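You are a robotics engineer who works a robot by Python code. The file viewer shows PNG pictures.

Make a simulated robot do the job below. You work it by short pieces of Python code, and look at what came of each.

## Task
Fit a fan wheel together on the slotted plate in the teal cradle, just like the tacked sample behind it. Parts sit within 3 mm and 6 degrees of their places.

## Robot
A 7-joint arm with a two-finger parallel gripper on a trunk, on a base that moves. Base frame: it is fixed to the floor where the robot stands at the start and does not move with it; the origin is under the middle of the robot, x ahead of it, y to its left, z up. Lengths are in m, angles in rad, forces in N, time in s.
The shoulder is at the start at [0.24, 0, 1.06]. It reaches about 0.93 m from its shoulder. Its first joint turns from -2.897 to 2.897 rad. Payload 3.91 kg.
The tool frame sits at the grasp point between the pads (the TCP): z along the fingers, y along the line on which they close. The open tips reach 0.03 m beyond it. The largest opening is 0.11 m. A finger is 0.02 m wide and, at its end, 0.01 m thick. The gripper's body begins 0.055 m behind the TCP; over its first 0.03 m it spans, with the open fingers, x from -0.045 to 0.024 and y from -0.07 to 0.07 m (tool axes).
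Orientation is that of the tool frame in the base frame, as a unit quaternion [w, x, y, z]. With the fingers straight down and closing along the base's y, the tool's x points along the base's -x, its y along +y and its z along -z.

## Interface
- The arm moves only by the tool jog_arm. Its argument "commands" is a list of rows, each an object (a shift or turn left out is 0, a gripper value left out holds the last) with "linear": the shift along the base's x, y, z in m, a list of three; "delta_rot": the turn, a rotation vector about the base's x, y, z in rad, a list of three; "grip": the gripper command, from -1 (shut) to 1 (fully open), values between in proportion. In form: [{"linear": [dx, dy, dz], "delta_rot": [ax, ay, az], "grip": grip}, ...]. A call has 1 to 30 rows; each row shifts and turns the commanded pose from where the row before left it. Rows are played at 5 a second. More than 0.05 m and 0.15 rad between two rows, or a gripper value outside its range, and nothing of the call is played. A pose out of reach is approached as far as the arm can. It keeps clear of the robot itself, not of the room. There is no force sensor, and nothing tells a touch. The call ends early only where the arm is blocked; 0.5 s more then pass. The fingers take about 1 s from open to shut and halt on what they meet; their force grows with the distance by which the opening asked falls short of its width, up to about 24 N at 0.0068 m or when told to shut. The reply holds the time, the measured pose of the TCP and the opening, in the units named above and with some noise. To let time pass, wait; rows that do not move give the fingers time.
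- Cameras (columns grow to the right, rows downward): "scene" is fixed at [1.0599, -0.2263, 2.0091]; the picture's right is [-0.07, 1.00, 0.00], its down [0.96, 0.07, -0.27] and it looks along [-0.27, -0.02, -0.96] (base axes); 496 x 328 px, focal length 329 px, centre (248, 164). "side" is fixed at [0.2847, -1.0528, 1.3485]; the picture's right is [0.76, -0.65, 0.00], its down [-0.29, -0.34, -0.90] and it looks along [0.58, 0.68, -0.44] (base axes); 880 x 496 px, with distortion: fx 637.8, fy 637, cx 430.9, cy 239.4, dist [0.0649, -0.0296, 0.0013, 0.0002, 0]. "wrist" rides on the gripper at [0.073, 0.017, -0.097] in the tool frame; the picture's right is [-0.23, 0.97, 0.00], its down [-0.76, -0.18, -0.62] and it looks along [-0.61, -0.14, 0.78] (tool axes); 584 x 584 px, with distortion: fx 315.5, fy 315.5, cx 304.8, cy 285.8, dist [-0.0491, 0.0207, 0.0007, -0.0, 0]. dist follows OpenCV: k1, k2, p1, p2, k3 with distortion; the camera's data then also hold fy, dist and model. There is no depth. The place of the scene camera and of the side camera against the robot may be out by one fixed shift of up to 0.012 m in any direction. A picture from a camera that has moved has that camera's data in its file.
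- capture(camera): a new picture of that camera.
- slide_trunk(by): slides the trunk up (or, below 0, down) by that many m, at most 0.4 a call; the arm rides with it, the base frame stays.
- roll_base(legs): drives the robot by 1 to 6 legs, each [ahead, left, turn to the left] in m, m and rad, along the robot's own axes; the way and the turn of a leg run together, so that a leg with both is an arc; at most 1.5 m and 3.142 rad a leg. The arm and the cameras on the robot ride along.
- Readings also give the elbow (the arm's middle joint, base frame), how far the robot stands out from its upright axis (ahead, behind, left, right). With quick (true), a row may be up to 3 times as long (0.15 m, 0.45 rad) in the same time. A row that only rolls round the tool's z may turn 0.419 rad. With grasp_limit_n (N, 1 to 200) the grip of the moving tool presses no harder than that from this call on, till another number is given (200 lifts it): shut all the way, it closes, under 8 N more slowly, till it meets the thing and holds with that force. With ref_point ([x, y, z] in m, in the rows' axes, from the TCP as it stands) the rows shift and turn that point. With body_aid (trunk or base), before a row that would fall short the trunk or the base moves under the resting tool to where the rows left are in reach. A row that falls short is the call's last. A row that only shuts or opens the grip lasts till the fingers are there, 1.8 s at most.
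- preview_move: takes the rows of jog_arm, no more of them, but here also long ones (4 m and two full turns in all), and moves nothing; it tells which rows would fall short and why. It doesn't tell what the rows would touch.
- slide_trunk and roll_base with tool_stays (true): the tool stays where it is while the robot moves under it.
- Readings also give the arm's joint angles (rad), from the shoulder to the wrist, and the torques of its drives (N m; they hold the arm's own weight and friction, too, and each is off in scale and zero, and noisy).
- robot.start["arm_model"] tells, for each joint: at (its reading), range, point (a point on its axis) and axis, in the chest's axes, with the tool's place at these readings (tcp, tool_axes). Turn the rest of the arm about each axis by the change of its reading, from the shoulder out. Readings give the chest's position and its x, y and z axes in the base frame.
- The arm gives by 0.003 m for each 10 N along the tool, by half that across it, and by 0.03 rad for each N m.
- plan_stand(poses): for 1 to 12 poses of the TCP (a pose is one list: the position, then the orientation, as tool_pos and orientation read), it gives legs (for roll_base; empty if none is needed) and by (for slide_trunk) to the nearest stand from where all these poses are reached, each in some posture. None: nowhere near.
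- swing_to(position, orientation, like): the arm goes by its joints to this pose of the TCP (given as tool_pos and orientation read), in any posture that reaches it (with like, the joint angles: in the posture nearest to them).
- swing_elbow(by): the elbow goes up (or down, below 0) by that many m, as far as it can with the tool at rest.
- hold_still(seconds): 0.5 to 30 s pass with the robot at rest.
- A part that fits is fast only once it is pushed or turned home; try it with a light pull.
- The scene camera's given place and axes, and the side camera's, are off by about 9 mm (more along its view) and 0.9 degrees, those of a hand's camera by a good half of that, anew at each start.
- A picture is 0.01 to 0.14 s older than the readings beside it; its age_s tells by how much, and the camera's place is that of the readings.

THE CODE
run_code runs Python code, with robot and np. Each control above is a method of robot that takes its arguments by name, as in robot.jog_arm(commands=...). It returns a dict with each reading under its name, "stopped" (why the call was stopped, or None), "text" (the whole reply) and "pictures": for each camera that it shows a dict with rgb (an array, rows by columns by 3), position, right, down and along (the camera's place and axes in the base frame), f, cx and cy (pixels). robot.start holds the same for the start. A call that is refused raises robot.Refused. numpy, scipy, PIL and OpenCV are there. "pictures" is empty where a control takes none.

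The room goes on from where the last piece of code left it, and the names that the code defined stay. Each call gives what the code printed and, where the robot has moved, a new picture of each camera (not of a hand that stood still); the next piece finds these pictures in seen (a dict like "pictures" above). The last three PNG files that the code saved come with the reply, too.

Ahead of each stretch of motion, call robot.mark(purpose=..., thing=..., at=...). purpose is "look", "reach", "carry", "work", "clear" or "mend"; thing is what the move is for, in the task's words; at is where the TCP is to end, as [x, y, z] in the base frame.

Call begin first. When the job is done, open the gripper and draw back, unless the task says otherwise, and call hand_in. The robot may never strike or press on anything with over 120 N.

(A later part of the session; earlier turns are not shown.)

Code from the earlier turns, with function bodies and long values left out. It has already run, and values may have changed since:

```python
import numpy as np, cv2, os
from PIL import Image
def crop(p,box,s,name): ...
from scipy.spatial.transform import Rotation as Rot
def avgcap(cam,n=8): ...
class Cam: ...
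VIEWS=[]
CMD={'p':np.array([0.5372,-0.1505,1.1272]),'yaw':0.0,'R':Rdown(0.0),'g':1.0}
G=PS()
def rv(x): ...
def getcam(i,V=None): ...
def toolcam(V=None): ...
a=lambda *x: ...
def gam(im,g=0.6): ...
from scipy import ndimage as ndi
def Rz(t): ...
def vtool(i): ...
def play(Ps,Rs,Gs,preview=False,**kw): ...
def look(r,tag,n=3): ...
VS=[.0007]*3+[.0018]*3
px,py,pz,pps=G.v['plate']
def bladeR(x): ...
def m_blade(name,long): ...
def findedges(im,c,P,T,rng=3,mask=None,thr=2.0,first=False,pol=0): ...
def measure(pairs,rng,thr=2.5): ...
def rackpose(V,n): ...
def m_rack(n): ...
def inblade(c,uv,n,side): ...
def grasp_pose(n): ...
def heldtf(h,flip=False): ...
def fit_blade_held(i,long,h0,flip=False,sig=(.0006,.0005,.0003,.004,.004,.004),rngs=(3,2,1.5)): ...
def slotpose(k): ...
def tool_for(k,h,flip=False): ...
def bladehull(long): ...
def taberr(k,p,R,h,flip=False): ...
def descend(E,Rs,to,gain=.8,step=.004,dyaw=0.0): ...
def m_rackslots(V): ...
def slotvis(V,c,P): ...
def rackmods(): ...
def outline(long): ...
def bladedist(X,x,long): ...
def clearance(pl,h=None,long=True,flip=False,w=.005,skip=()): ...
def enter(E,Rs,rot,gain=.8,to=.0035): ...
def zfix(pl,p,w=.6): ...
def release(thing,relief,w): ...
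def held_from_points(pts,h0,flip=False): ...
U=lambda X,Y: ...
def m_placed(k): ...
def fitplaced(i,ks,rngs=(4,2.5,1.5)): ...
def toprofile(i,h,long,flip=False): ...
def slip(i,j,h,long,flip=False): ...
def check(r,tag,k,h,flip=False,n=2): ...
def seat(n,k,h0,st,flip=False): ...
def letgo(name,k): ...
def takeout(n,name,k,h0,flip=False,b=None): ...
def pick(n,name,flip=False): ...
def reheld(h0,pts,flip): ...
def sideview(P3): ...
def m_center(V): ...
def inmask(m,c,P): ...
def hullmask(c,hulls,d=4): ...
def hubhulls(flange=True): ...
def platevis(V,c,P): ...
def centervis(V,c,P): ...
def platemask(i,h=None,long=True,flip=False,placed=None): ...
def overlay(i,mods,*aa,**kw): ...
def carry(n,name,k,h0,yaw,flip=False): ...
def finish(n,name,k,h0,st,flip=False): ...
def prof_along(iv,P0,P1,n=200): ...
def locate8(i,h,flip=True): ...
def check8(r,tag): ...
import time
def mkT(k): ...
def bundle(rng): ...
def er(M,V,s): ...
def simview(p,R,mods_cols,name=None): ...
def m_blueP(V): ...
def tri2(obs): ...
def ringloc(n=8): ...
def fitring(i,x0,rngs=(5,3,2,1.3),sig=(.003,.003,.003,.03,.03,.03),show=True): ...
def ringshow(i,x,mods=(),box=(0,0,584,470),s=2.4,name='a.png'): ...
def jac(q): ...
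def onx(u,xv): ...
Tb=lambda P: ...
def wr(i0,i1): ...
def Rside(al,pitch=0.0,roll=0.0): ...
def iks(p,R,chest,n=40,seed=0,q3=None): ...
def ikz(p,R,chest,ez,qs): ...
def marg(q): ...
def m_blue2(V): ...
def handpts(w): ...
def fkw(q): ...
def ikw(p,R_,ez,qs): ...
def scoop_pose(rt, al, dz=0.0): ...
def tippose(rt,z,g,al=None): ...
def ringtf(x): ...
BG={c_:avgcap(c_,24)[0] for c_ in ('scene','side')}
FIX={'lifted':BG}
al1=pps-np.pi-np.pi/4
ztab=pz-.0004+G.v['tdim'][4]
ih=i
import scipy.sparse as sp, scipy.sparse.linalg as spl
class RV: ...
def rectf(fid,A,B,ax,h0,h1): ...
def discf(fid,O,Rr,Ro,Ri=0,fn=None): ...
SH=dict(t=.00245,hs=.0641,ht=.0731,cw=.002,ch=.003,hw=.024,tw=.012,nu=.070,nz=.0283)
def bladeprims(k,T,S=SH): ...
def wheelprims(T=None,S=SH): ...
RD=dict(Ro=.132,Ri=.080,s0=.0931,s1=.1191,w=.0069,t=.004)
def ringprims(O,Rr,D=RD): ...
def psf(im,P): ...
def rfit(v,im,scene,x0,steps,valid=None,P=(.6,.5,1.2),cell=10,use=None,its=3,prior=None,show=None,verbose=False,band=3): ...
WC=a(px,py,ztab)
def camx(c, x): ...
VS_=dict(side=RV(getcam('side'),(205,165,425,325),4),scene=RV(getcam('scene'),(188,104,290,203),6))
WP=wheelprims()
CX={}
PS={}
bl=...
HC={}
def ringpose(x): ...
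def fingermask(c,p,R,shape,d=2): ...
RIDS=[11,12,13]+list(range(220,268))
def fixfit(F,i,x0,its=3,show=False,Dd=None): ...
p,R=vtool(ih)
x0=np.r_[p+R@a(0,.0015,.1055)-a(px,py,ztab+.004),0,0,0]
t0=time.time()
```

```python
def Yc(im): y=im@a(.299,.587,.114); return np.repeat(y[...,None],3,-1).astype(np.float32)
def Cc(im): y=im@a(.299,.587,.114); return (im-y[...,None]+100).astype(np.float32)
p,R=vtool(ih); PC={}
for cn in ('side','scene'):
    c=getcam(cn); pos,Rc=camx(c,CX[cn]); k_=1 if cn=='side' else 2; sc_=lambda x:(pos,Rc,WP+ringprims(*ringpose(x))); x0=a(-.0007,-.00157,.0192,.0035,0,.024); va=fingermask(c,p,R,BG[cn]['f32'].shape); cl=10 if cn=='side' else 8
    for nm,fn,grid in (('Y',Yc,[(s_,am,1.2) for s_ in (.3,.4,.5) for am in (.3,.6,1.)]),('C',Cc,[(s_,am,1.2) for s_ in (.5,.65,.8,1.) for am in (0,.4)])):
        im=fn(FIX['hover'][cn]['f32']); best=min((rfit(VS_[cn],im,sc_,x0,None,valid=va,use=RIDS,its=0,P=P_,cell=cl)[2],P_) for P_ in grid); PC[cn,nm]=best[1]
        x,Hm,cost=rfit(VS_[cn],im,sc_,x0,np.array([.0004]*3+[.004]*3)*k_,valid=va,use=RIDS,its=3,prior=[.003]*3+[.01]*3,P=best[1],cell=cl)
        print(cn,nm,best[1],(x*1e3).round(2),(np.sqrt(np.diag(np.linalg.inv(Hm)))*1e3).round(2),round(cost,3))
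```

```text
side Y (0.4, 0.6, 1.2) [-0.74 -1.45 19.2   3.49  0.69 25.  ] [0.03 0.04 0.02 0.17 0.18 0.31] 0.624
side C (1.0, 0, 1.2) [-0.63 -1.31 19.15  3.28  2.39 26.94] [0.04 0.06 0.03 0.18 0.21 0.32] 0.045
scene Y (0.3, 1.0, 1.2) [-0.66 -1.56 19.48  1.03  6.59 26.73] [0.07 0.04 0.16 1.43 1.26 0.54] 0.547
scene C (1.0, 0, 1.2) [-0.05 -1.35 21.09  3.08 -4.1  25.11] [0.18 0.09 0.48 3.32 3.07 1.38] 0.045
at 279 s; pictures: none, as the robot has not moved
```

```python
VW=RV(toolcam(),(0,0,345,390),3); VWr=RV(toolcam(),(225,0,345,345),4)
def wvalid(i):
    m=np.zeros((584,584),np.uint8); cv2.fillPoly(m,[np.array([[0,486],[50,410],[66,386],[584,312],[584,584],[0,584]])],1)
    cv2.fillPoly(m,[np.array([[279,228],[290,226],[291,262],[312,335],[322,335],[315,215],[345,212],[400,345],[240,370],[265,262]])],1)
    return cv2.dilate(m,np.ones((5,5),np.uint8))==0
def wcam(i,x):
    p,R=vtool(i); p=p+x[:3]; R=rv(x[3:6])@R; c=toolcam(); return p+R@c.pos,R@c.R,p,R
R0w=Rside(al1).T@Rz(pps)
def inhand(h): return h[:3],rv(h[3:6])@R0w
def wheelfit(i,h,its=4,show=None,S=SH):
    def sc_(x):
        pos,Rc,p,R=wcam(i,x); t,Rr=inhand(h); return pos,Rc,WP+ringprims(p+R@t,R@Rr)
    x,Hm,cost=rfit(VW,VIEWS[i]['f32'],sc_,np.zeros(6),[.0002]*3+[.0015]*3,valid=wvalid(i),use=bl+[1,2],its=its,prior=[.0015]*3+[.004]*3,P=PW,cell=14,show=show)
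    print('wheel fit',(x*1e3).round(2),(np.sqrt(np.diag(np.linalg.inv(Hm)))*1e3).round(2),round(cost,3)); return x,Hm
def handfit(i,h0,its=4,show=None,prior=[.002,.001,.002,.01,.02,.02],Dd=RD):
    c=toolcam(); p,R=vtool(i)
    sc_=lambda h:(p+R@c.pos,R@c.R,WP+ringprims(p+R@inhand(h)[0],R@inhand(h)[1],Dd))
    h,Hm,cost=rfit(VWr,VIEWS[i]['f32'],sc_,h0,[.0003,.0001,.0004,.001,.002,.0015],valid=wvalid(i),use=RIDS,its=its,prior=prior,P=PW,cell=14,show=show)
    print('ring in hand',(h*1e3).round(2),(np.sqrt(np.diag(np.linalg.inv(Hm)))*1e3).round(2),round(cost,3)); return h,Hm
PW=(.7,.3,1.5); xr=a(-.0007,-.00157,.0192,.0035,0,.024); O,Rr=ringpose(xr); p,R=vtool(ih)
h=np.r_[R.T@(O-p),Rot.from_matrix(R.T@Rr@R0w.T).as_rotvec()]; print(h*1e3); t0=time.time()
xw,Hw=wheelfit(ih,h,show=('a.png',2,1)); G.v['v%d'%ih]=G.v['v%d'%ih]+xw; p,R=vtool(ih)
h=np.r_[R.T@(O-p),Rot.from_matrix(R.T@Rr@R0w.T).as_rotvec()]; print('by the fixed cameras',(h*1e3).round(2),time.time()-t0)
hh,Hh=handfit(ih,h,its=6,show=('b.png',4,1)); print(time.time()-t0)
```

```text
[ -2.3359   1.0454 105.0576   2.2753  23.1716   4.0385]
wheel fit [ 0.16 -0.03 -0.53 -0.93 -0.35 -2.52] [0.01 0.02 0.02 0.14 0.15 0.08] 0.603
by the fixed cameras [ -2.17   1.48 104.94   3.21  25.69   4.38] 30.825488805770874
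code140:22: RuntimeWarning: divide by zero encountered in divide
  x,y=s.x[sl],s.y[sl]; E=E.astype(f32); t=f32(O@n)/(x*E[0,2]+y*E[1,2]+E[2,2])
ring in hand [ -3.29   1.32 107.84   0.29  34.29   2.36] [0.1  0.02 0.15 0.15 1.16 0.3 ] 1.181
56.523762464523315
at 279 s; pictures: b.png
```

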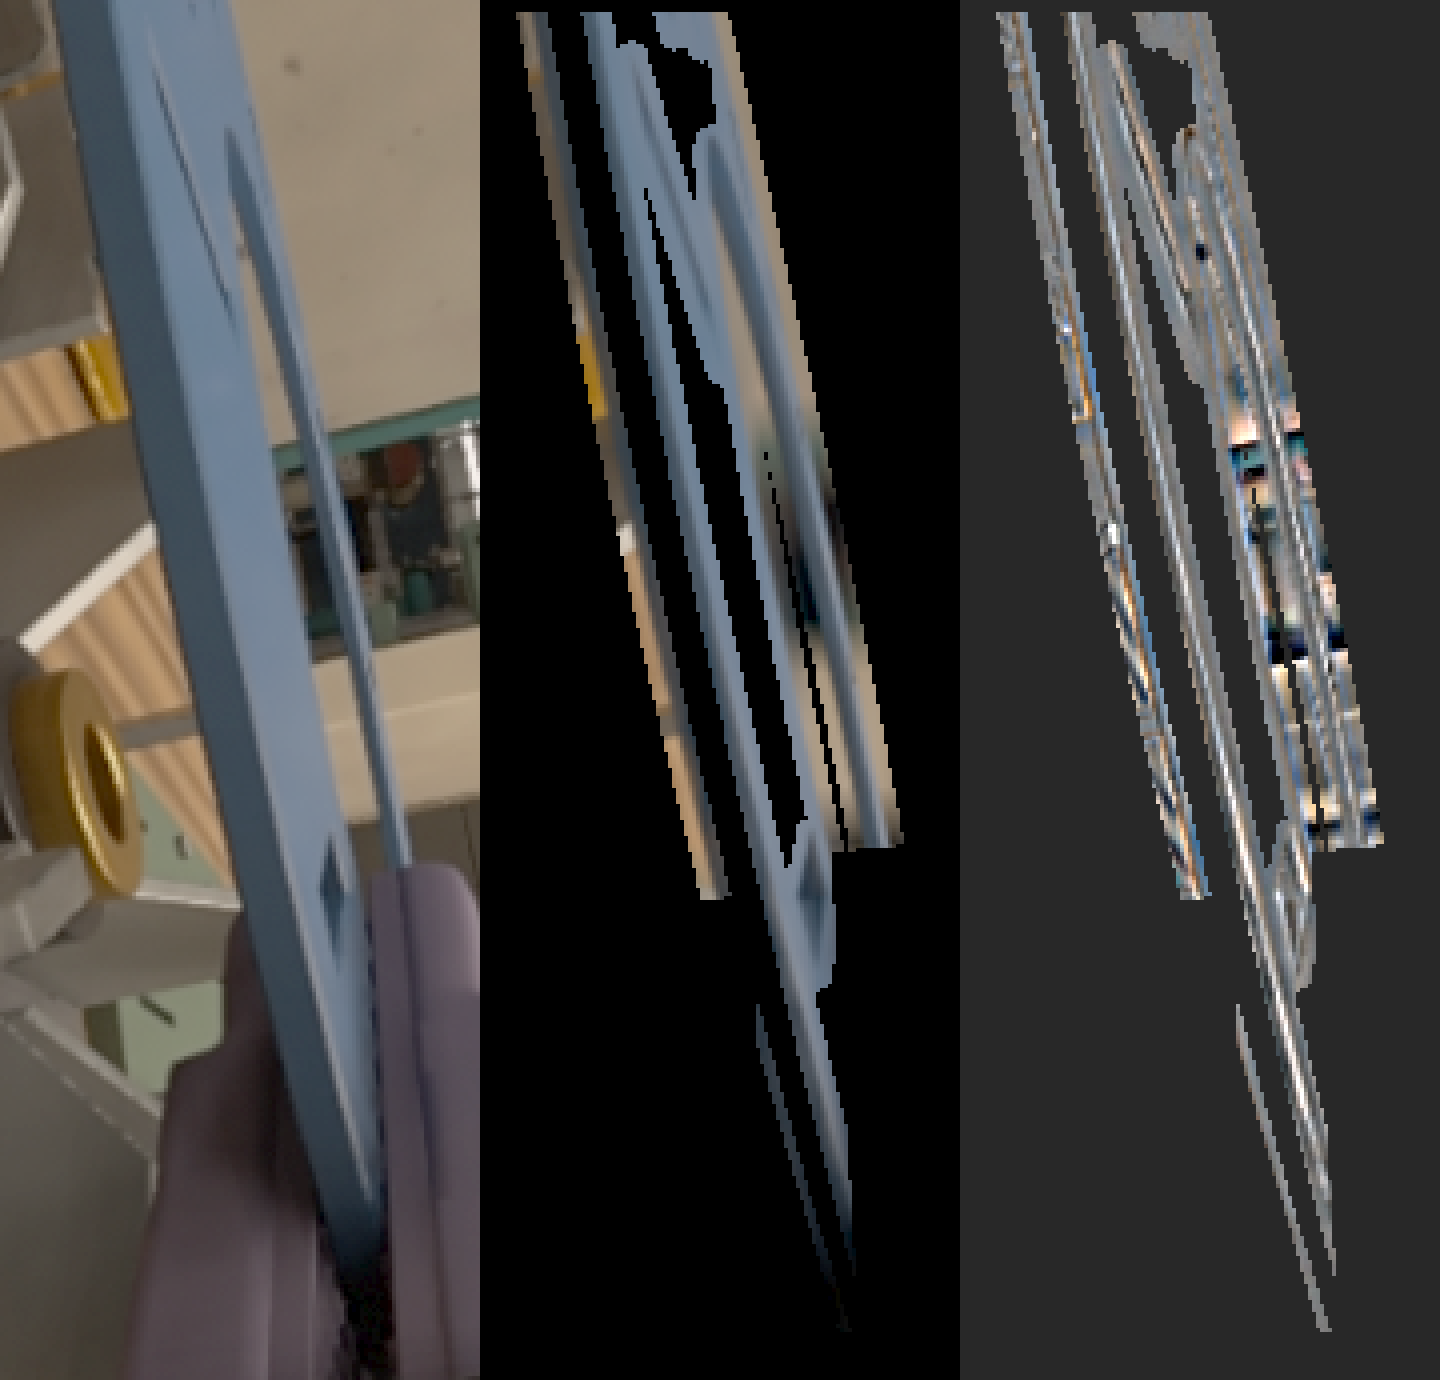

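```python
T0=np.array([G.v['T%d'%k] for k in range(12)]); res_={}; t0=time.time()
for cn in ('side','scene'):
    c=getcam(cn); pos,Rc=camx(c,CX[cn]); k_=1 if cn=='side' else 2
    def sc_(x): T=T0.copy(); T[:,1]+=x; return pos,Rc,wheelprims(T)
    x,Hm,cost=rfit(VS_[cn],Yc(BG[cn]['f32']),sc_,np.zeros(12),[.0004*k_]*12,use=bl,its=3,prior=[.001]*12,P=PC[cn,'Y'],cell=10 if cn=='side' else 8)
    res_[cn]=(x,Hm); print(cn,((T0[:,1]+x)*1e3).round(2),'\n   sd',(np.sqrt(np.diag(np.linalg.inv(Hm)))*1e3).round(2),time.time()-t0)
print('wrist',(T0[:,1]*1e3).round(2))
c=toolcam(); p,R=vtool(ih)
rfit(VWr,VIEWS[ih]['f32'],lambda h:(p+R@c.pos,R@c.R,WP+ringprims(p+R@inhand(h)[0],R@inhand(h)[1])),h,None,valid=wvalid(ih),use=RIDS,its=0,P=PW,cell=14,show=('b.png',4,1));
```

```text
side [ 0.29 -0.52  0.32 -0.29  0.39 -0.25  0.19  0.28  0.44 -0.32  0.43 -0.29] 
   sd [0.06 0.04 0.02 0.03 0.06 0.06 0.07 0.02 0.05 0.03 0.06 0.05] 14.705852031707764
scene [ 0.34 -0.47  0.2  -0.21  0.12 -0.39  0.4   0.36  0.47 -0.37  0.5  -0.27] 
   sd [0.1  0.11 0.09 0.09 0.08 0.07 0.1  0.09 0.08 0.08 0.09 0.09] 27.419259548187256
wrist [ 0.34 -0.47  0.38 -0.56  0.06 -0.23  0.41  0.17  0.28 -0.18  0.65 -0.25]
at 279 s; pictures: b.png
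```

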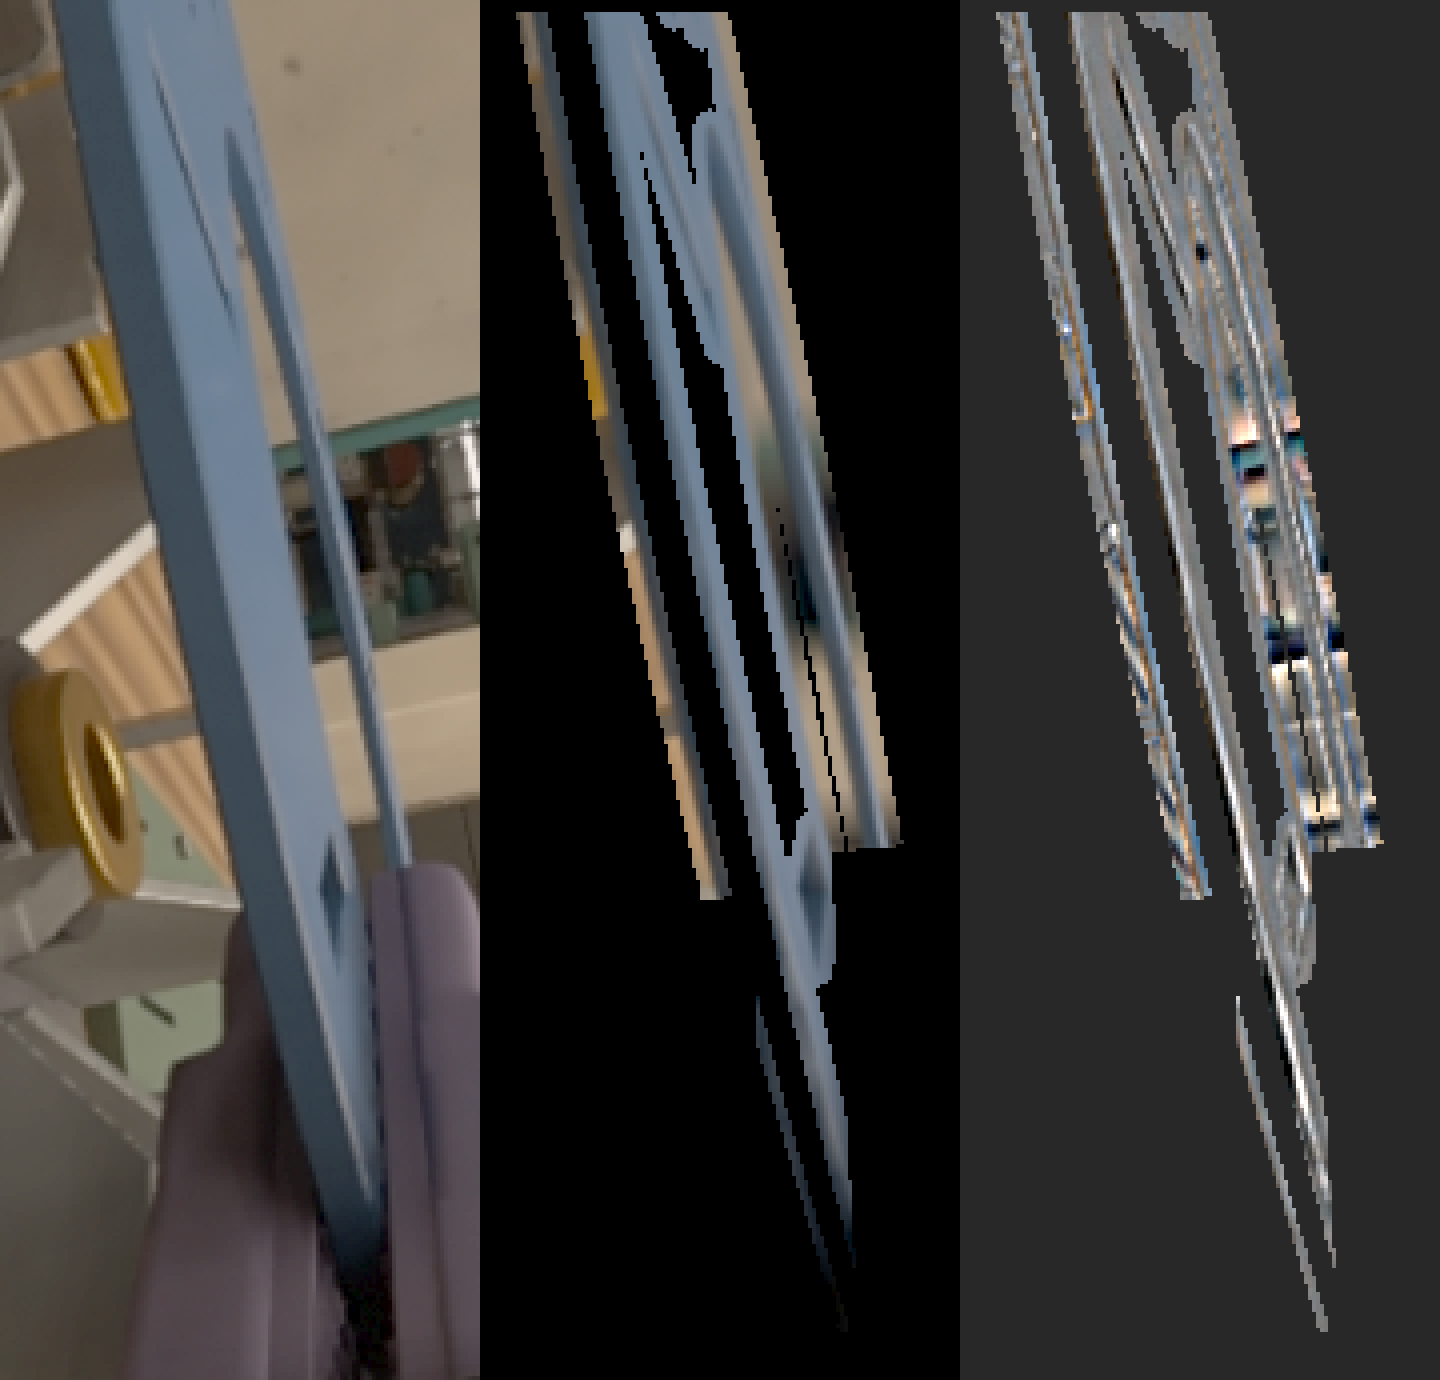

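```python
TA=np.mean([T0[:,1],T0[:,1]+res_['side'][0],T0[:,1]+res_['scene'][0]],0)
def tabgaps(x):
    O,Rr=ringpose(x); out=[]
    for k in range(12):
        xs=slotpose(k); B=bladeR(xs); P=xs[:3]+B@a(T0[k,0],TA[k],.0731); q=Rz(-k*np.pi/6)@Rr.T@(P-O); out.append([q[1],q[0]-.1061,-q[2]-.004])
    return np.array(out)
from scipy.optimize import minimize
o=minimize(lambda v:(np.abs(tabgaps(a(v[0]*1e-3,v[1]*1e-3,0,0,0,v[2]*1e-2))[:,0]*1e3)**8).sum(),np.zeros(3),method='Nelder-Mead'); XT=a(o.x[0]*1e-3,o.x[1]*1e-3,0,0,0,o.x[2]*1e-2); print(XT*1e3,(tabgaps(XT)*1e3).round(2).T)
def ringmove(xc,xt,fr,frl=None):
    Oc,Rc=ringpose(xc); Ot,Rt=ringpose(xt); w=Rot.from_matrix(Rt@Rc.T).as_rotvec(); Ps=[];Rs_=[]; frl=fr if frl is None else frl
    for f,fl in zip(fr,frl):
        D=rv(w*fl); d=Ot-Oc; Ps.append(Oc+a(d[0]*fl,d[1]*fl,d[2]*f)+D@(CMD['p']-Oc)); Rs_.append(D@CMD['R'])
    return Ps,Rs_,[CMD['g']]*len(Ps)
def ringmeasure(tag,r,x0,wrist=True,its=3):
    i=look(r,tag,4); F={c_:avgcap(c_,10)[0] for c_ in ('scene','side')}; FIX[tag]=F; G.add('v%d'%i,np.zeros(6),VS); p,R=vtool(i); xs=[];Hs=[]
    if wrist:
        xw,Hw=wheelfit(i,HAND,its=3); G.v['v%d'%i]=xw; p,R=vtool(i); t,Rr=inhand(HAND)
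        x0=np.r_[p+R@t-a(px,py,ztab+.004),Rot.from_matrix(R@Rr@Rz(-pps)).as_rotvec()]; print('wrist',(x0*1e3).round(2))
    for cn in ('side','scene'):
        c=getcam(cn); pos,Rc=camx(c,CX[cn]); k_=1 if cn=='side' else 2
        x,Hm,cost=rfit(VS_[cn],Yc(F[cn]['f32']),lambda x:(pos,Rc,WP+ringprims(*ringpose(x))),x0,np.array([.0004]*3+[.004]*3)*k_,valid=fingermask(c,p,R,F[cn]['f32'].shape),use=RIDS,its=its,prior=[.003]*3+[.01]*3,P=PC[cn,'Y'],cell=10 if cn=='side' else 8)
        print(cn,(x*1e3).round(2),round(cost,3)); ray=np.r_[(WC-pos)/np.linalg.norm(WC-pos),0,0,0]
        xs.append(x); Hs.append(np.linalg.inv(np.linalg.inv(Hm)+np.outer(ray,ray)*.001**2+np.diag([.00007**2]*3+[.0007**2]*3)))
    x=np.linalg.solve(sum(Hs),sum(H@x for H,x in zip(Hs,xs))); print('fixed',(x*1e3).round(2),'tq',r['joint torques'],'w',r['width'])
    if wrist: x=(x+x0)/2
    g=tabgaps(x)*1e3; print('across',g[:,0].round(2),'\nalong',g[:,1].round(1),'\ngap',g[:,2].round(1)); return i,x
xr=a(-.0007,-.00148,.0192,.0034,.001,.0258); O,Rr=ringpose(xr); p,R=vtool(ih); HAND=np.r_[R.T@(O-p),Rot.from_matrix(R.T@Rr@R0w.T).as_rotvec()]; print(HAND*1e3)
xt=XT+a(0,0,.0032,0,0,0); pl=ringmove(xr,xt,[.08,.25,.5,.74,.92,1],[.15,.45,.8,1,1,1]); print(play(*pl,preview=True)['text'])
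r=play(*pl); i,xc=ringmeasure('ringNear',r,xt)
crop(FIX['ringNear']['side'],(190,140,430,325),6,'b.png'); crop(VIEWS[i],(100,0,380,380),3.5,'a.png')
```

```text
[ 0.1095 -0.0351  0.      0.      0.     -0.1346] [[-0.34  0.42 -0.4   0.26 -0.26  0.27 -0.3  -0.18 -0.27  0.42 -0.43  0.32]
 [ 1.02 -0.05  0.87 -0.19  0.56  0.6   0.69 -0.32  0.31  0.48 -0.08 -0.02]
 [ 0.13  0.13  0.13  0.13  0.13  0.13  0.13  0.13  0.13  0.13  0.13  0.13]]
[ -2.116    1.4763 104.871    3.7701  27.4904   3.5443]
every row is in reach
t 281.2 n 6 pos [0.6489, -0.1956, 0.9473] err mm [ 0.8  0.2 -0.4] rot mrad [ 5. -0.  0.] w 0.004 stopped None q [ 1.99  1.79 -2.06  1.8  -0.49 -0.78 -2.36] elb [0.2284, 0.0891, 1.122]
wheel fit [-0.29  0.35 -0.39  2.38  1.29 -2.39] [0.01 0.02 0.02 0.17 0.2  0.1 ] 0.464
wrist [-1.2   0.66  2.84  4.57 -2.78 -1.36]
side [-1.39  0.73  2.8   1.52 -5.1  -1.87] 0.594
scene [-1.38  0.64  2.86 -0.23 -2.24 -2.4 ] 0.581
fixed [-1.43  0.64  2.84  1.2  -4.55 -2.12] tq [0.51, 21.62, 22.99, -2.71, -1.81, -2.63, -0.08] w 0.004
across [ 0.41  1.82  1.32  1.88  0.88  0.67 -0.7  -1.23 -1.65 -0.87 -1.23  0.26] 
along [-0.4 -1.   0.6  0.4  1.8  2.1  2.1  0.7  0.5 -0.1 -1.3 -1.6] 
gap [2.6 2.5 2.5 2.6 2.9 3.1 3.3 3.5 3.4 3.3 3.1 2.8]
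at 281 s; pictures: scene, wrist, side, b.png, a.png
```

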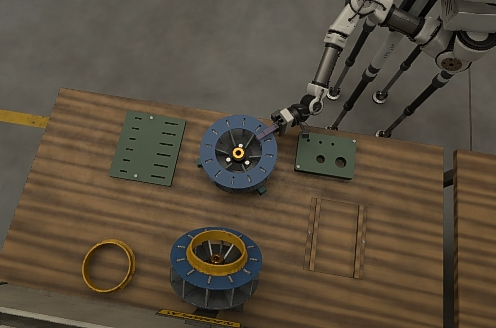

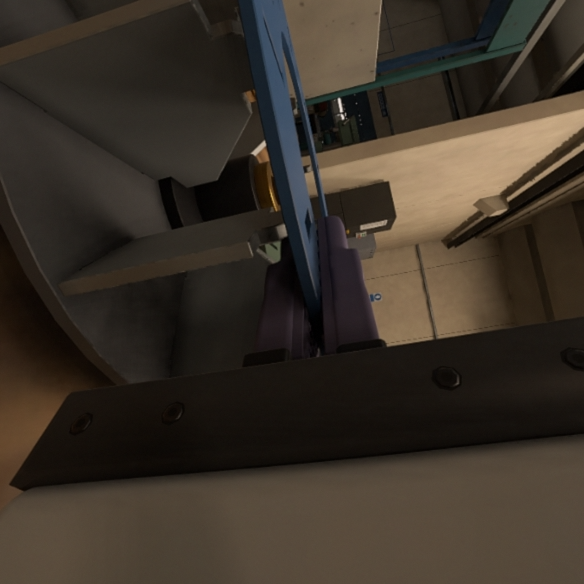

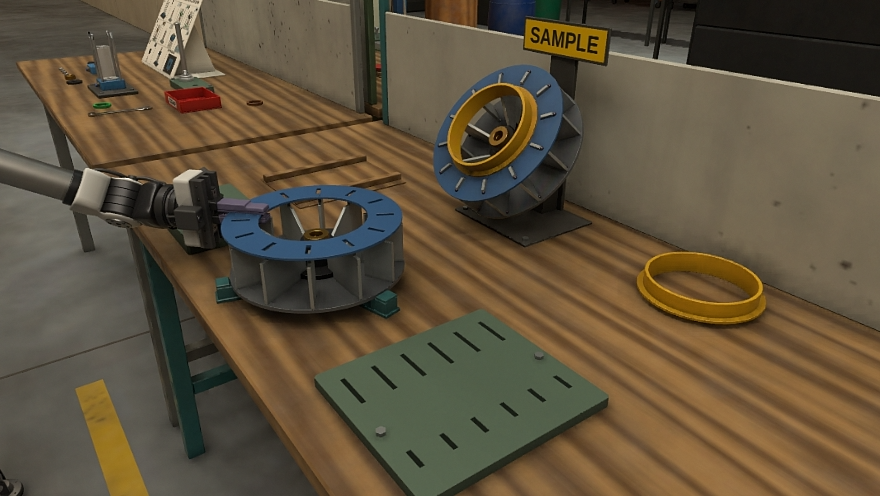

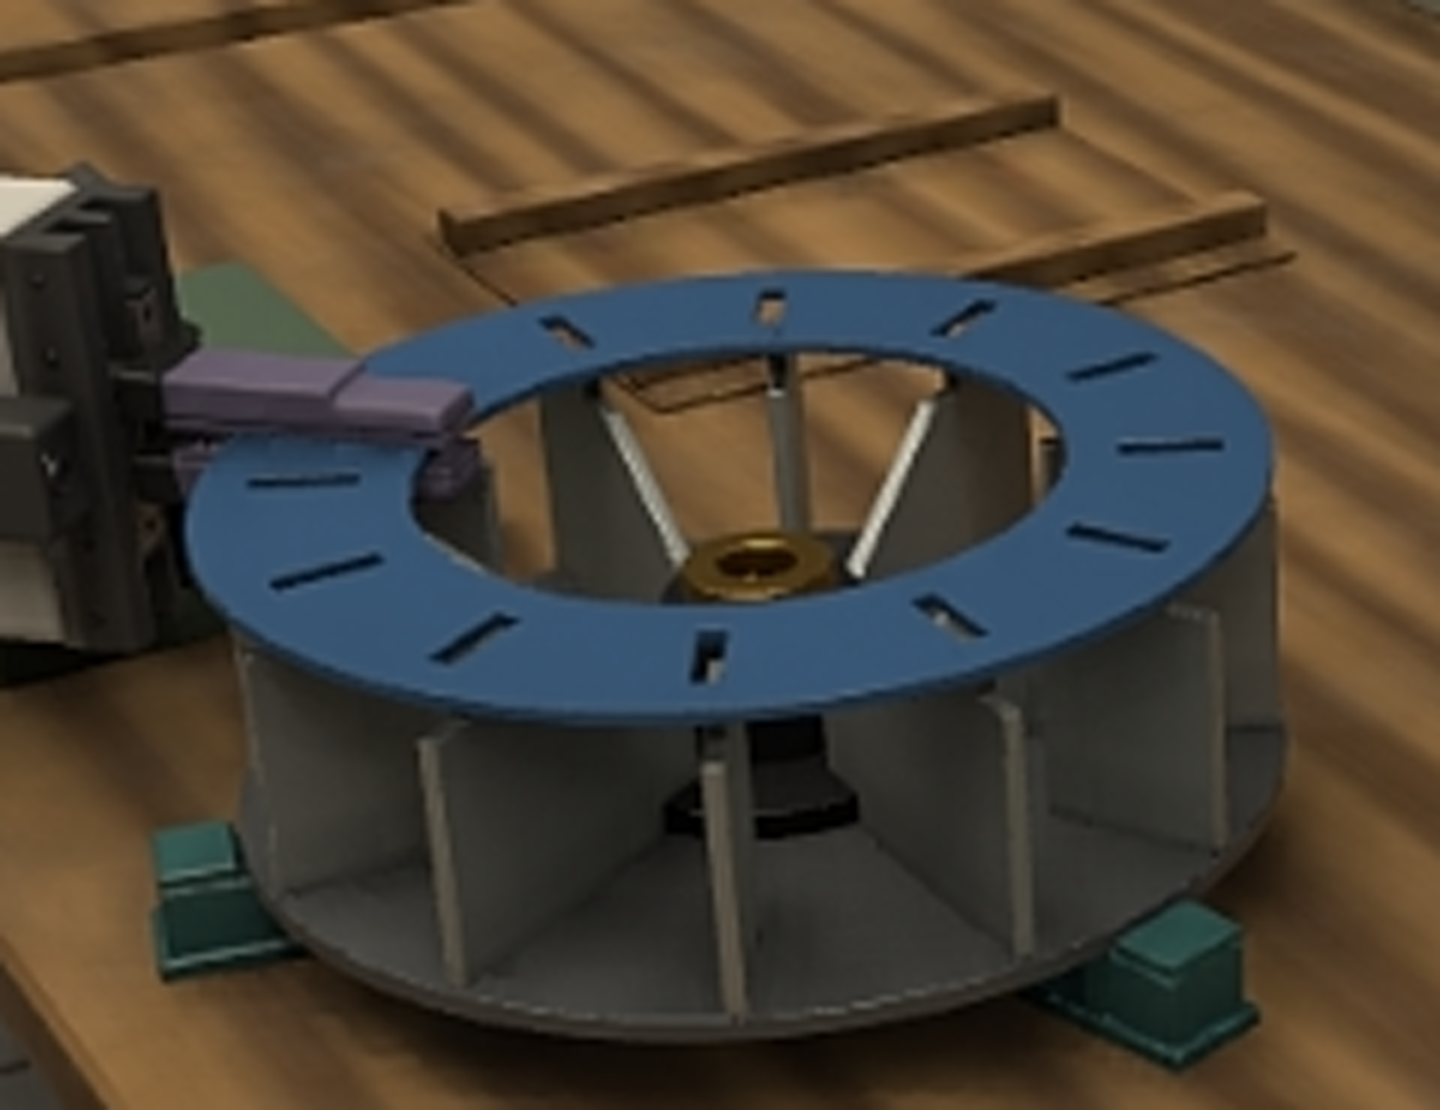

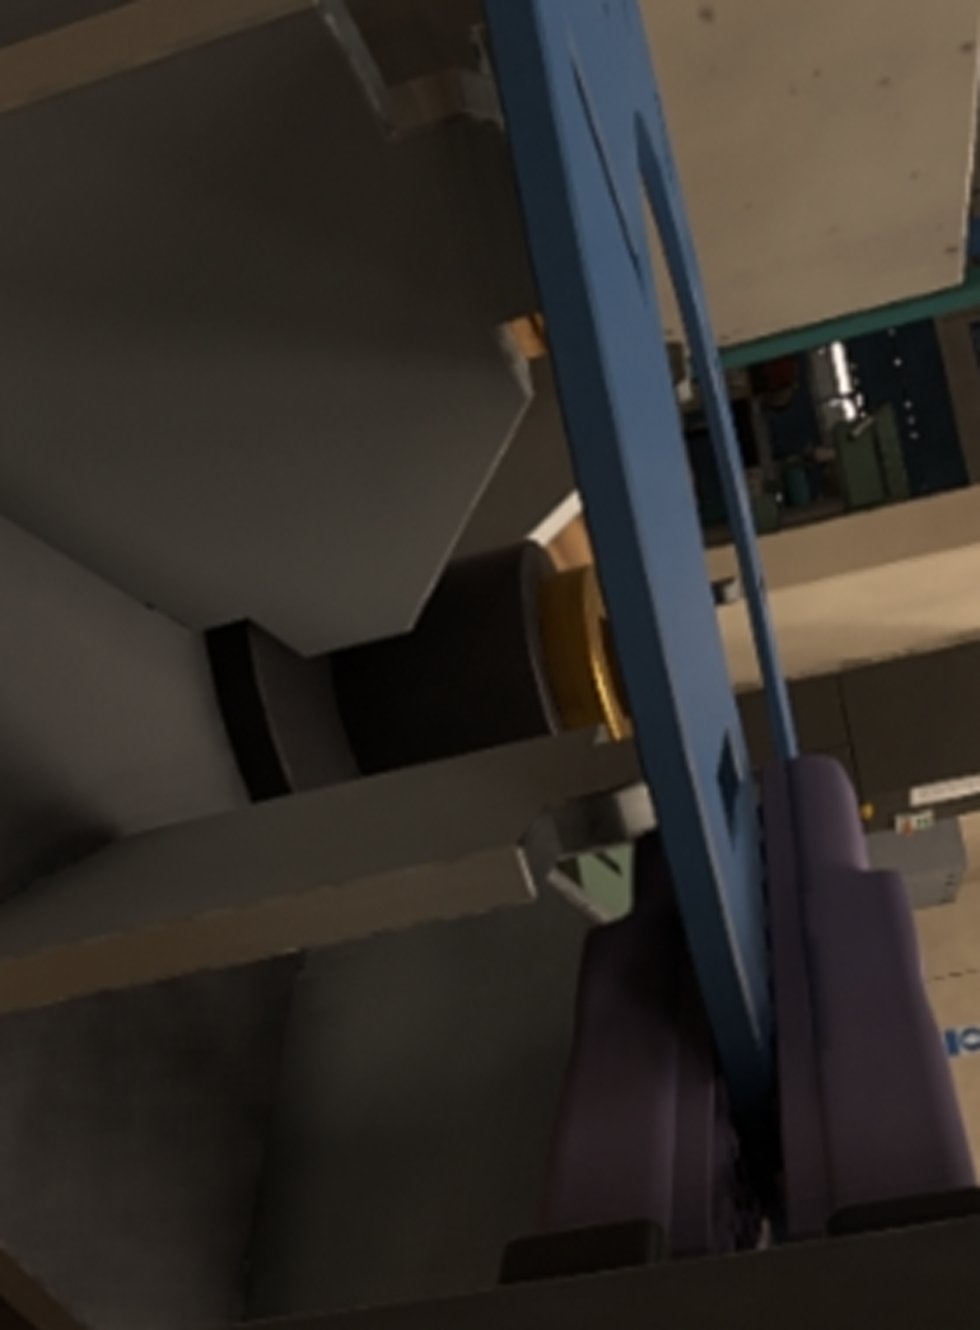

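```python
HIST=[(CMD['p'].copy(),CMD['R'].copy(),xc.copy(),r['joint angles'])]
xt=XT+a(0,0,.0018,0,0,0); xt[3:5]=xc[3:5]*.5; pl=ringmove(xc,xt,[.5,1],[.8,1])
r=play(*pl); i,xc=ringmeasure('ringNear2',r,xt); HIST.append((CMD['p'].copy(),CMD['R'].copy(),xc.copy(),r['joint angles']))
```

```text
t 282.3 n 2 pos [0.6501, -0.1973, 0.9472] err mm [ 0.7 -0.7  0.5] rot mrad [ 6. -2. -1.] w 0.004 stopped None q [ 1.98  1.78 -2.06  1.8  -0.49 -0.78 -2.36] elb [0.2279, 0.0882, 1.1203]
wheel fit [-0.64  0.97 -0.    0.15  1.64 -2.3 ] [0.01 0.02 0.02 0.16 0.19 0.1 ] 0.416
wrist [ 0.4   0.09  2.4   3.2  -3.66 -1.44]
side [ 0.24  0.24  2.35  1.07 -5.25 -1.79] 0.612
scene [ 0.04  0.08  2.35  1.93 -3.63 -1.45] 0.59
fixed [ 0.11  0.07  2.44  1.2  -4.98 -1.6 ] tq [0.43, 21.49, 22.4, -2.77, -1.78, -2.61, -0.04] w 0.004
across [-0.04  0.62 -0.32  0.24 -0.33  0.21 -0.3  -0.08 -0.06  0.73 -0.07  0.67] 
along [ 1.2  0.2  1.1 -0.   0.6  0.5  0.5 -0.5  0.1  0.3 -0.1  0. ] 
gap [2.1 2.  2.1 2.3 2.5 2.8 3.  3.1 3.  2.8 2.6 2.3]
at 282 s; pictures: scene, wrist, side
```

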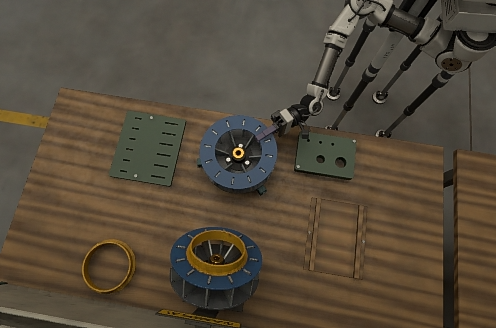

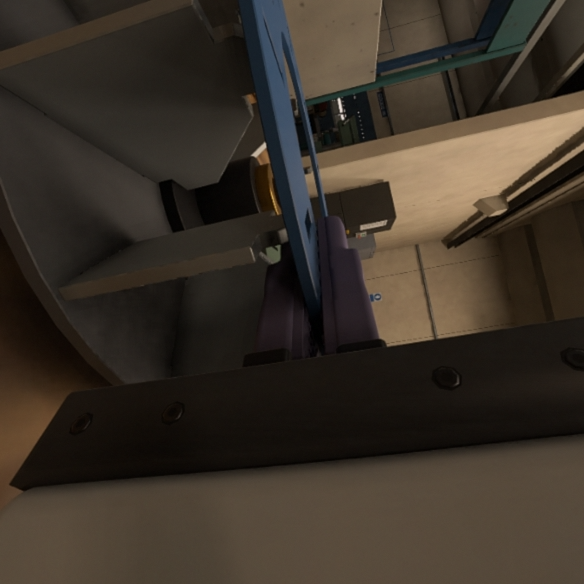

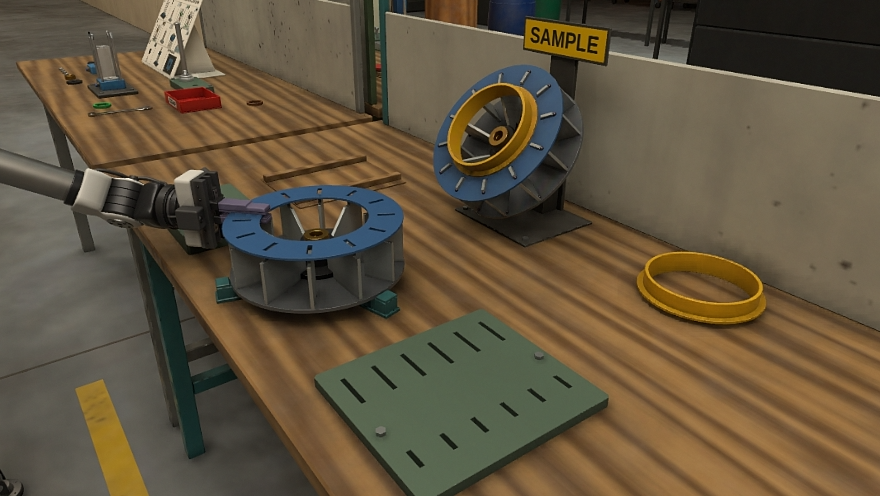

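```python
xt=XT+a(0,0,-.0034,0,0,0); xt[3:5]=xc[3:5]; xt[:2]=xc[:2]+.7*(XT[:2]-xc[:2]); pl=ringmove(xc,xt,[.17,.38,.6,.82,1],[.6,1,1,1,1])
r=play(*pl); i,xc=ringmeasure('ringEnter',r,xt); HIST.append((CMD['p'].copy(),CMD['R'].copy(),xc.copy(),r['joint angles']))
crop(FIX['ringEnter']['side'],(190,140,430,325),6,'b.png'); crop(VIEWS[i],(100,0,380,380),3.5,'a.png'); crop(FIX['ringEnter']['scene'],(185,100,295,205),10,'c.png')
```

```text
t 284.0 n 5 pos [0.6495, -0.1964, 0.9416] err mm [0.3 0.3 0.8] rot mrad [ 2. -3.  3.] w 0.004 stopped None q [ 1.98  1.77 -2.06  1.79 -0.52 -0.78 -2.35] elb [0.2293, 0.0874, 1.1136]
wheel fit [ 0.16  0.43 -0.2   0.36  1.13 -3.07] [0.01 0.02 0.02 0.17 0.2  0.1 ] 0.376
wrist [ 0.5   0.46 -2.79 -0.86 -3.53  4.36]
side [ 0.33  0.51 -2.69 -3.58 -5.84  3.67] 0.6
scene [ 0.3   0.69 -2.25 -6.46 -9.35  6.16] 0.575
fixed [ 0.28  0.62 -2.69 -3.91 -6.42  4.54] tq [-0.19, 21.11, 22.47, -2.91, -1.75, -2.52, -0.05] w 0.004
across [-0.24  0.33 -0.8  -0.47 -1.25 -0.85 -1.37 -1.05 -0.85  0.17 -0.42  0.46] 
along [ 1.3  0.4  1.5  0.4  0.9  0.7  0.4 -0.8 -0.3 -0.1 -0.5 -0.1] 
gap [-3.2 -3.  -2.7 -2.4 -2.2 -2.  -2.1 -2.2 -2.5 -2.8 -3.1 -3.2]
at 284 s; pictures: scene, wrist, side, b.png, a.png, c.png
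```

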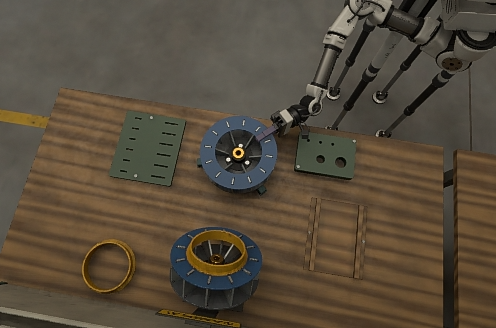

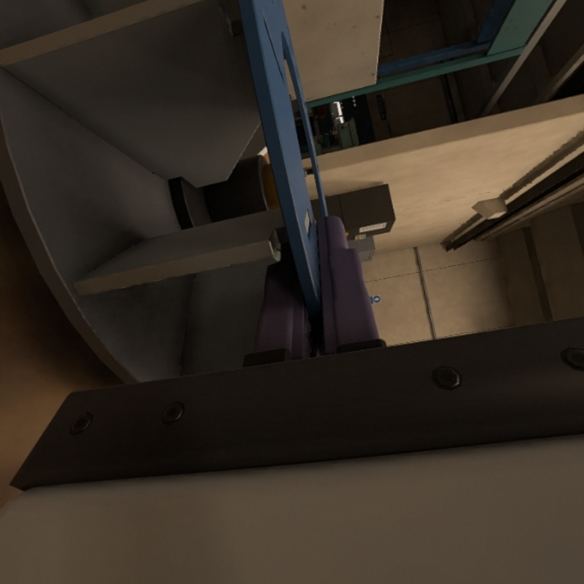

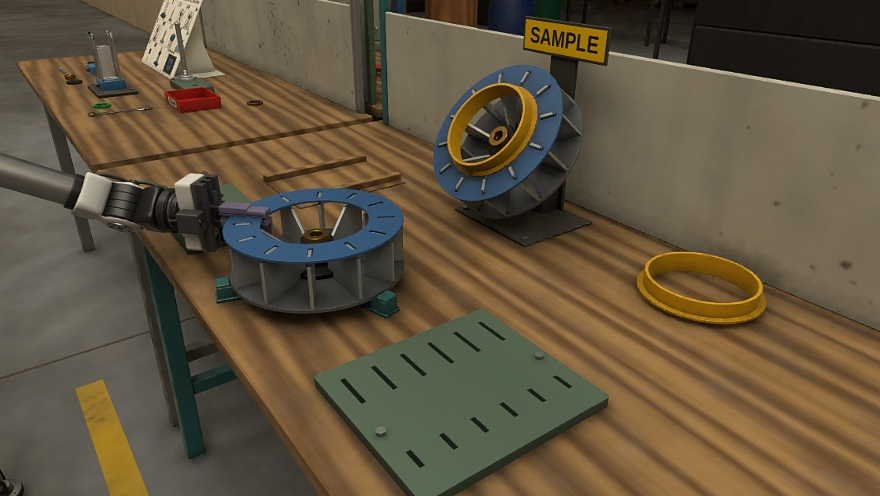

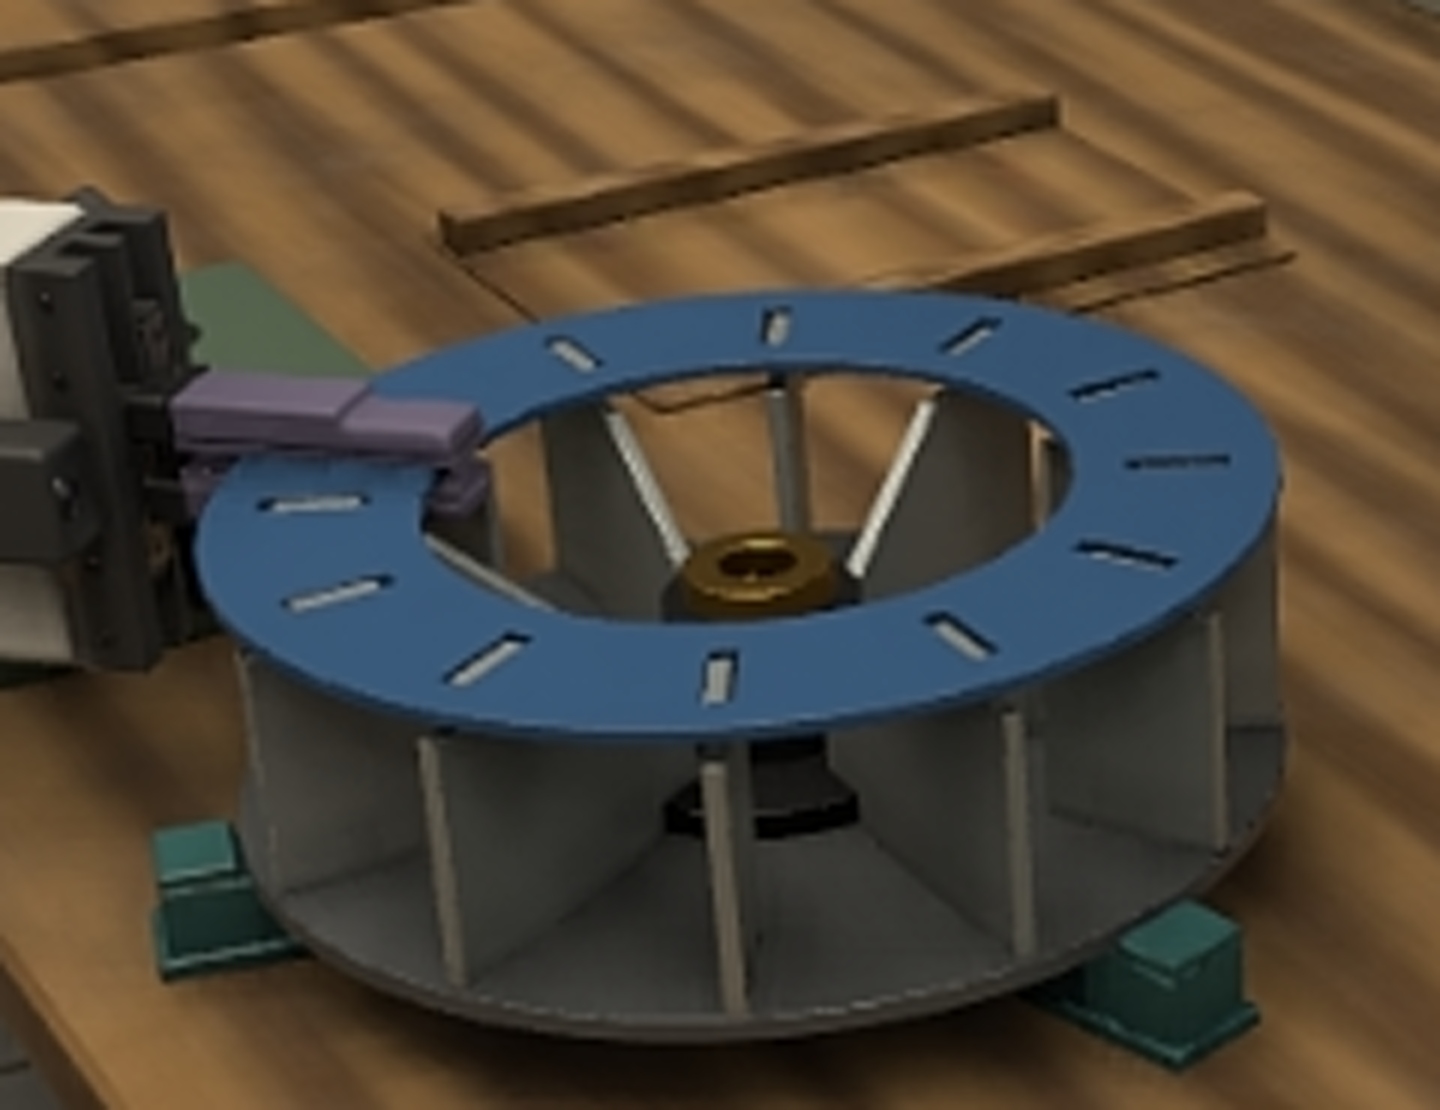

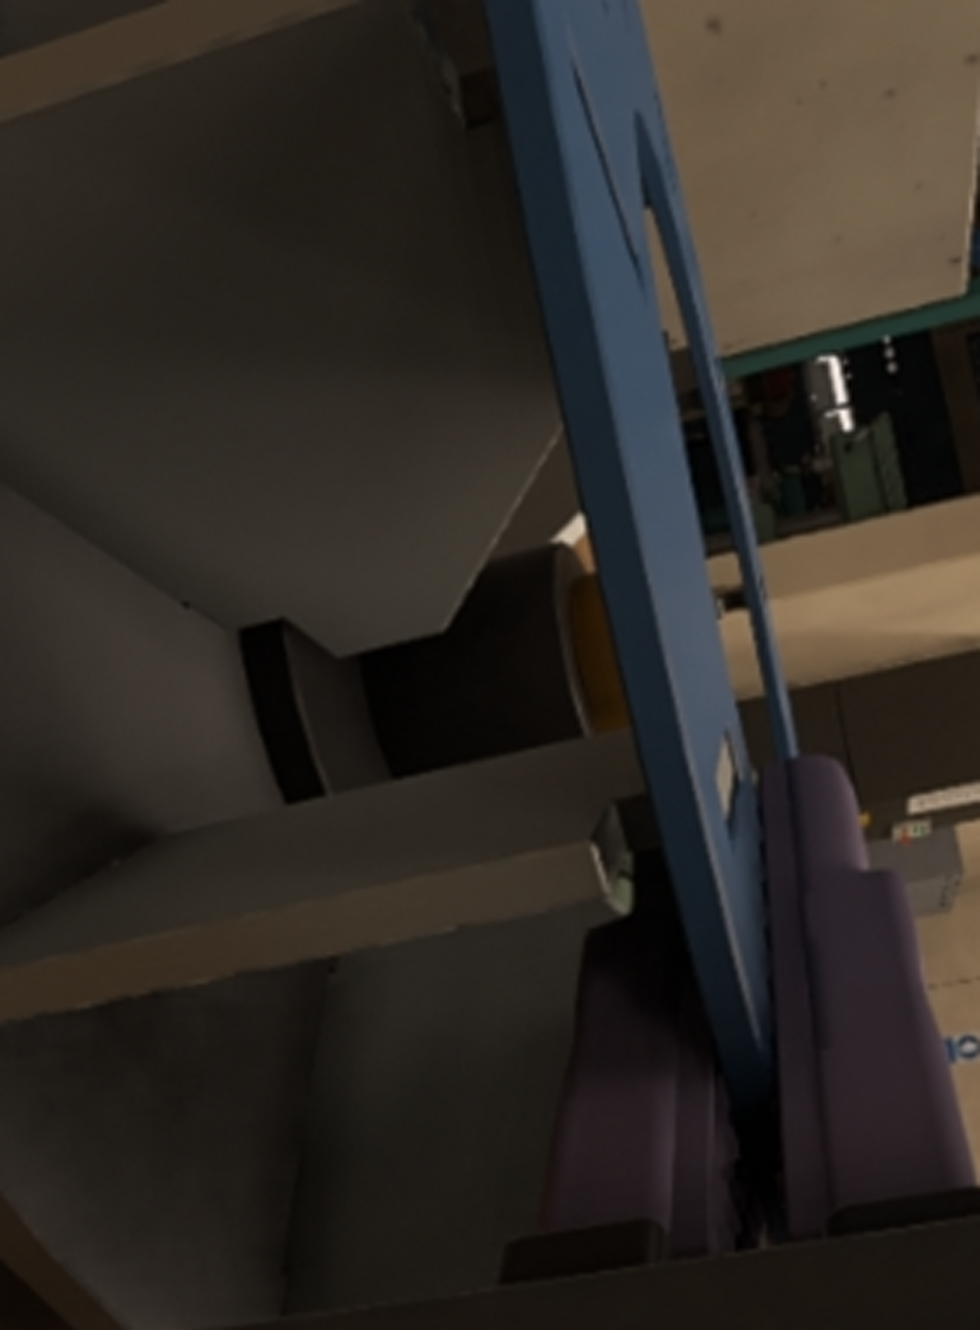

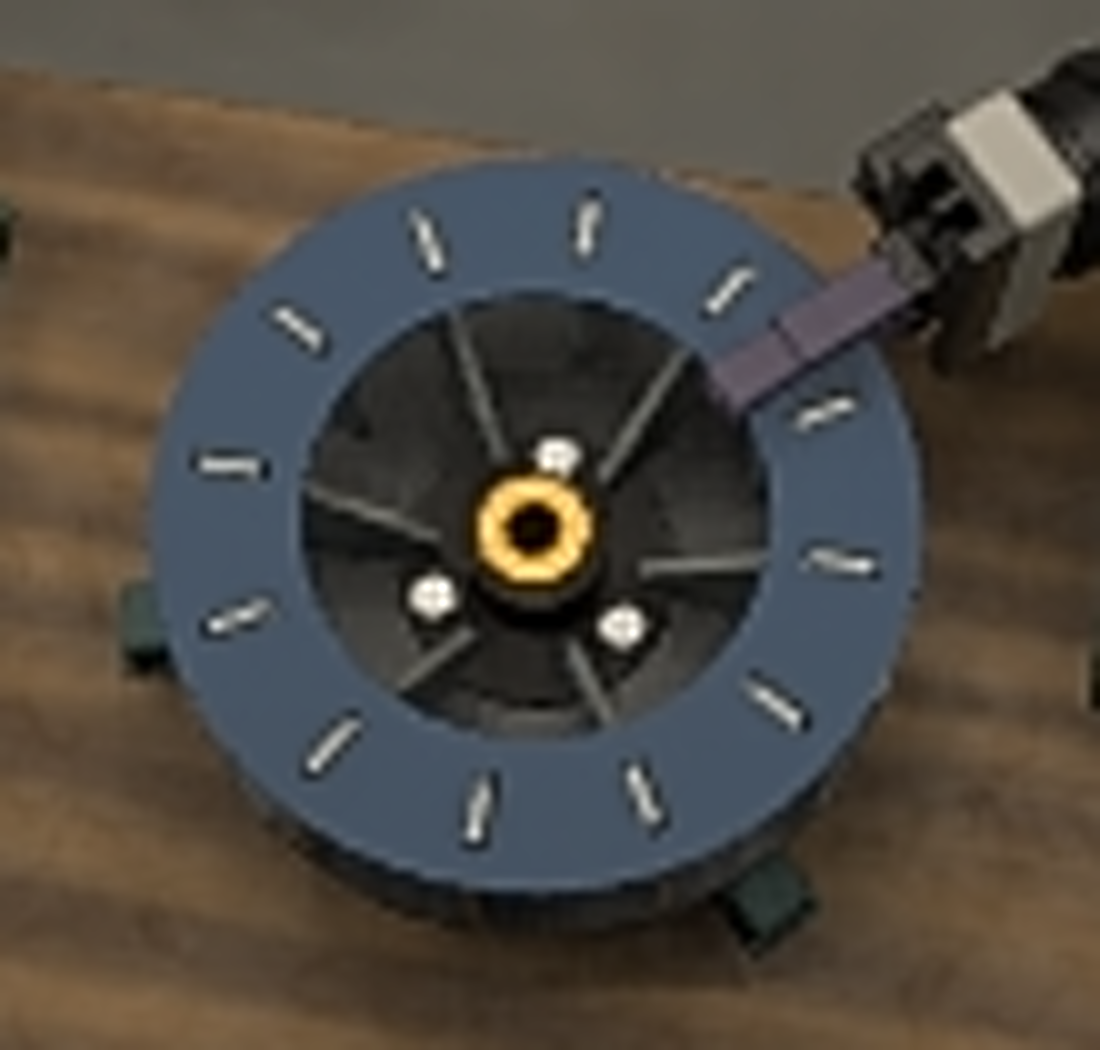

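```python
xt=XT+a(0,0,-.0112,0,0,0); xt[3:5]=xc[3:5]*.3; xt[:2]=xc[:2]+.7*(XT[:2]-xc[:2]); xt[5]=xc[5]*.35; pl=ringmove(xc,xt,[.12,.3,.5,.7,.88,1],[.4,.8,1,1,1,1])
r=play(*pl); xt[2]=-.009; i,xc=ringmeasure('ringDown',r,xt); HIST.append((CMD['p'].copy(),CMD['R'].copy(),xc.copy(),r['joint angles']))
crop(FIX['ringDown']['side'],(190,140,430,325),6,'b.png'); crop(VIEWS[i],(100,0,380,380),3.5,'a.png')
```

```text
t 285.9 n 6 pos [0.6493, -0.1971, 0.9368] err mm [ 0.1 -0.2  4.1] rot mrad [ 1. -2.  2.] w 0.004 stopped None q [ 1.98  1.76 -2.07  1.78 -0.52 -0.78 -2.36] elb [0.2298, 0.0887, 1.1135]
wheel fit [ 0.31  0.27 -0.27  3.24  1.7  -2.4 ] [0.01 0.02 0.02 0.15 0.16 0.1 ] 0.437
wrist [ 0.15 -0.45 -8.59  2.51  0.77 -0.15]
side [ 0.09 -0.47 -8.94  0.59 -0.98 -0.06] 0.647
scene [ 0.03 -0.58 -8.39  0.45  1.49 -0.47] 0.587
fixed [-0.07 -0.65 -8.82  0.61 -0.58 -0.21] tq [0.7, 17.8, 15.11, -2.11, -1.09, -1.49, -0.26] w 0.004
across [-0.86 -0.02 -0.64  0.28  0.02  0.74  0.24  0.27 -0.02  0.4  -0.71 -0.14] 
along [ 1.  -0.3  0.4 -0.7  0.1  0.4  0.7 -0.   0.8  1.   0.4  0.2] 
gap [-8.6 -8.6 -8.7 -8.7 -8.7 -8.7 -8.6 -8.5 -8.4 -8.4 -8.4 -8.5]
at 286 s; pictures: scene, wrist, side, b.png, a.png
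```

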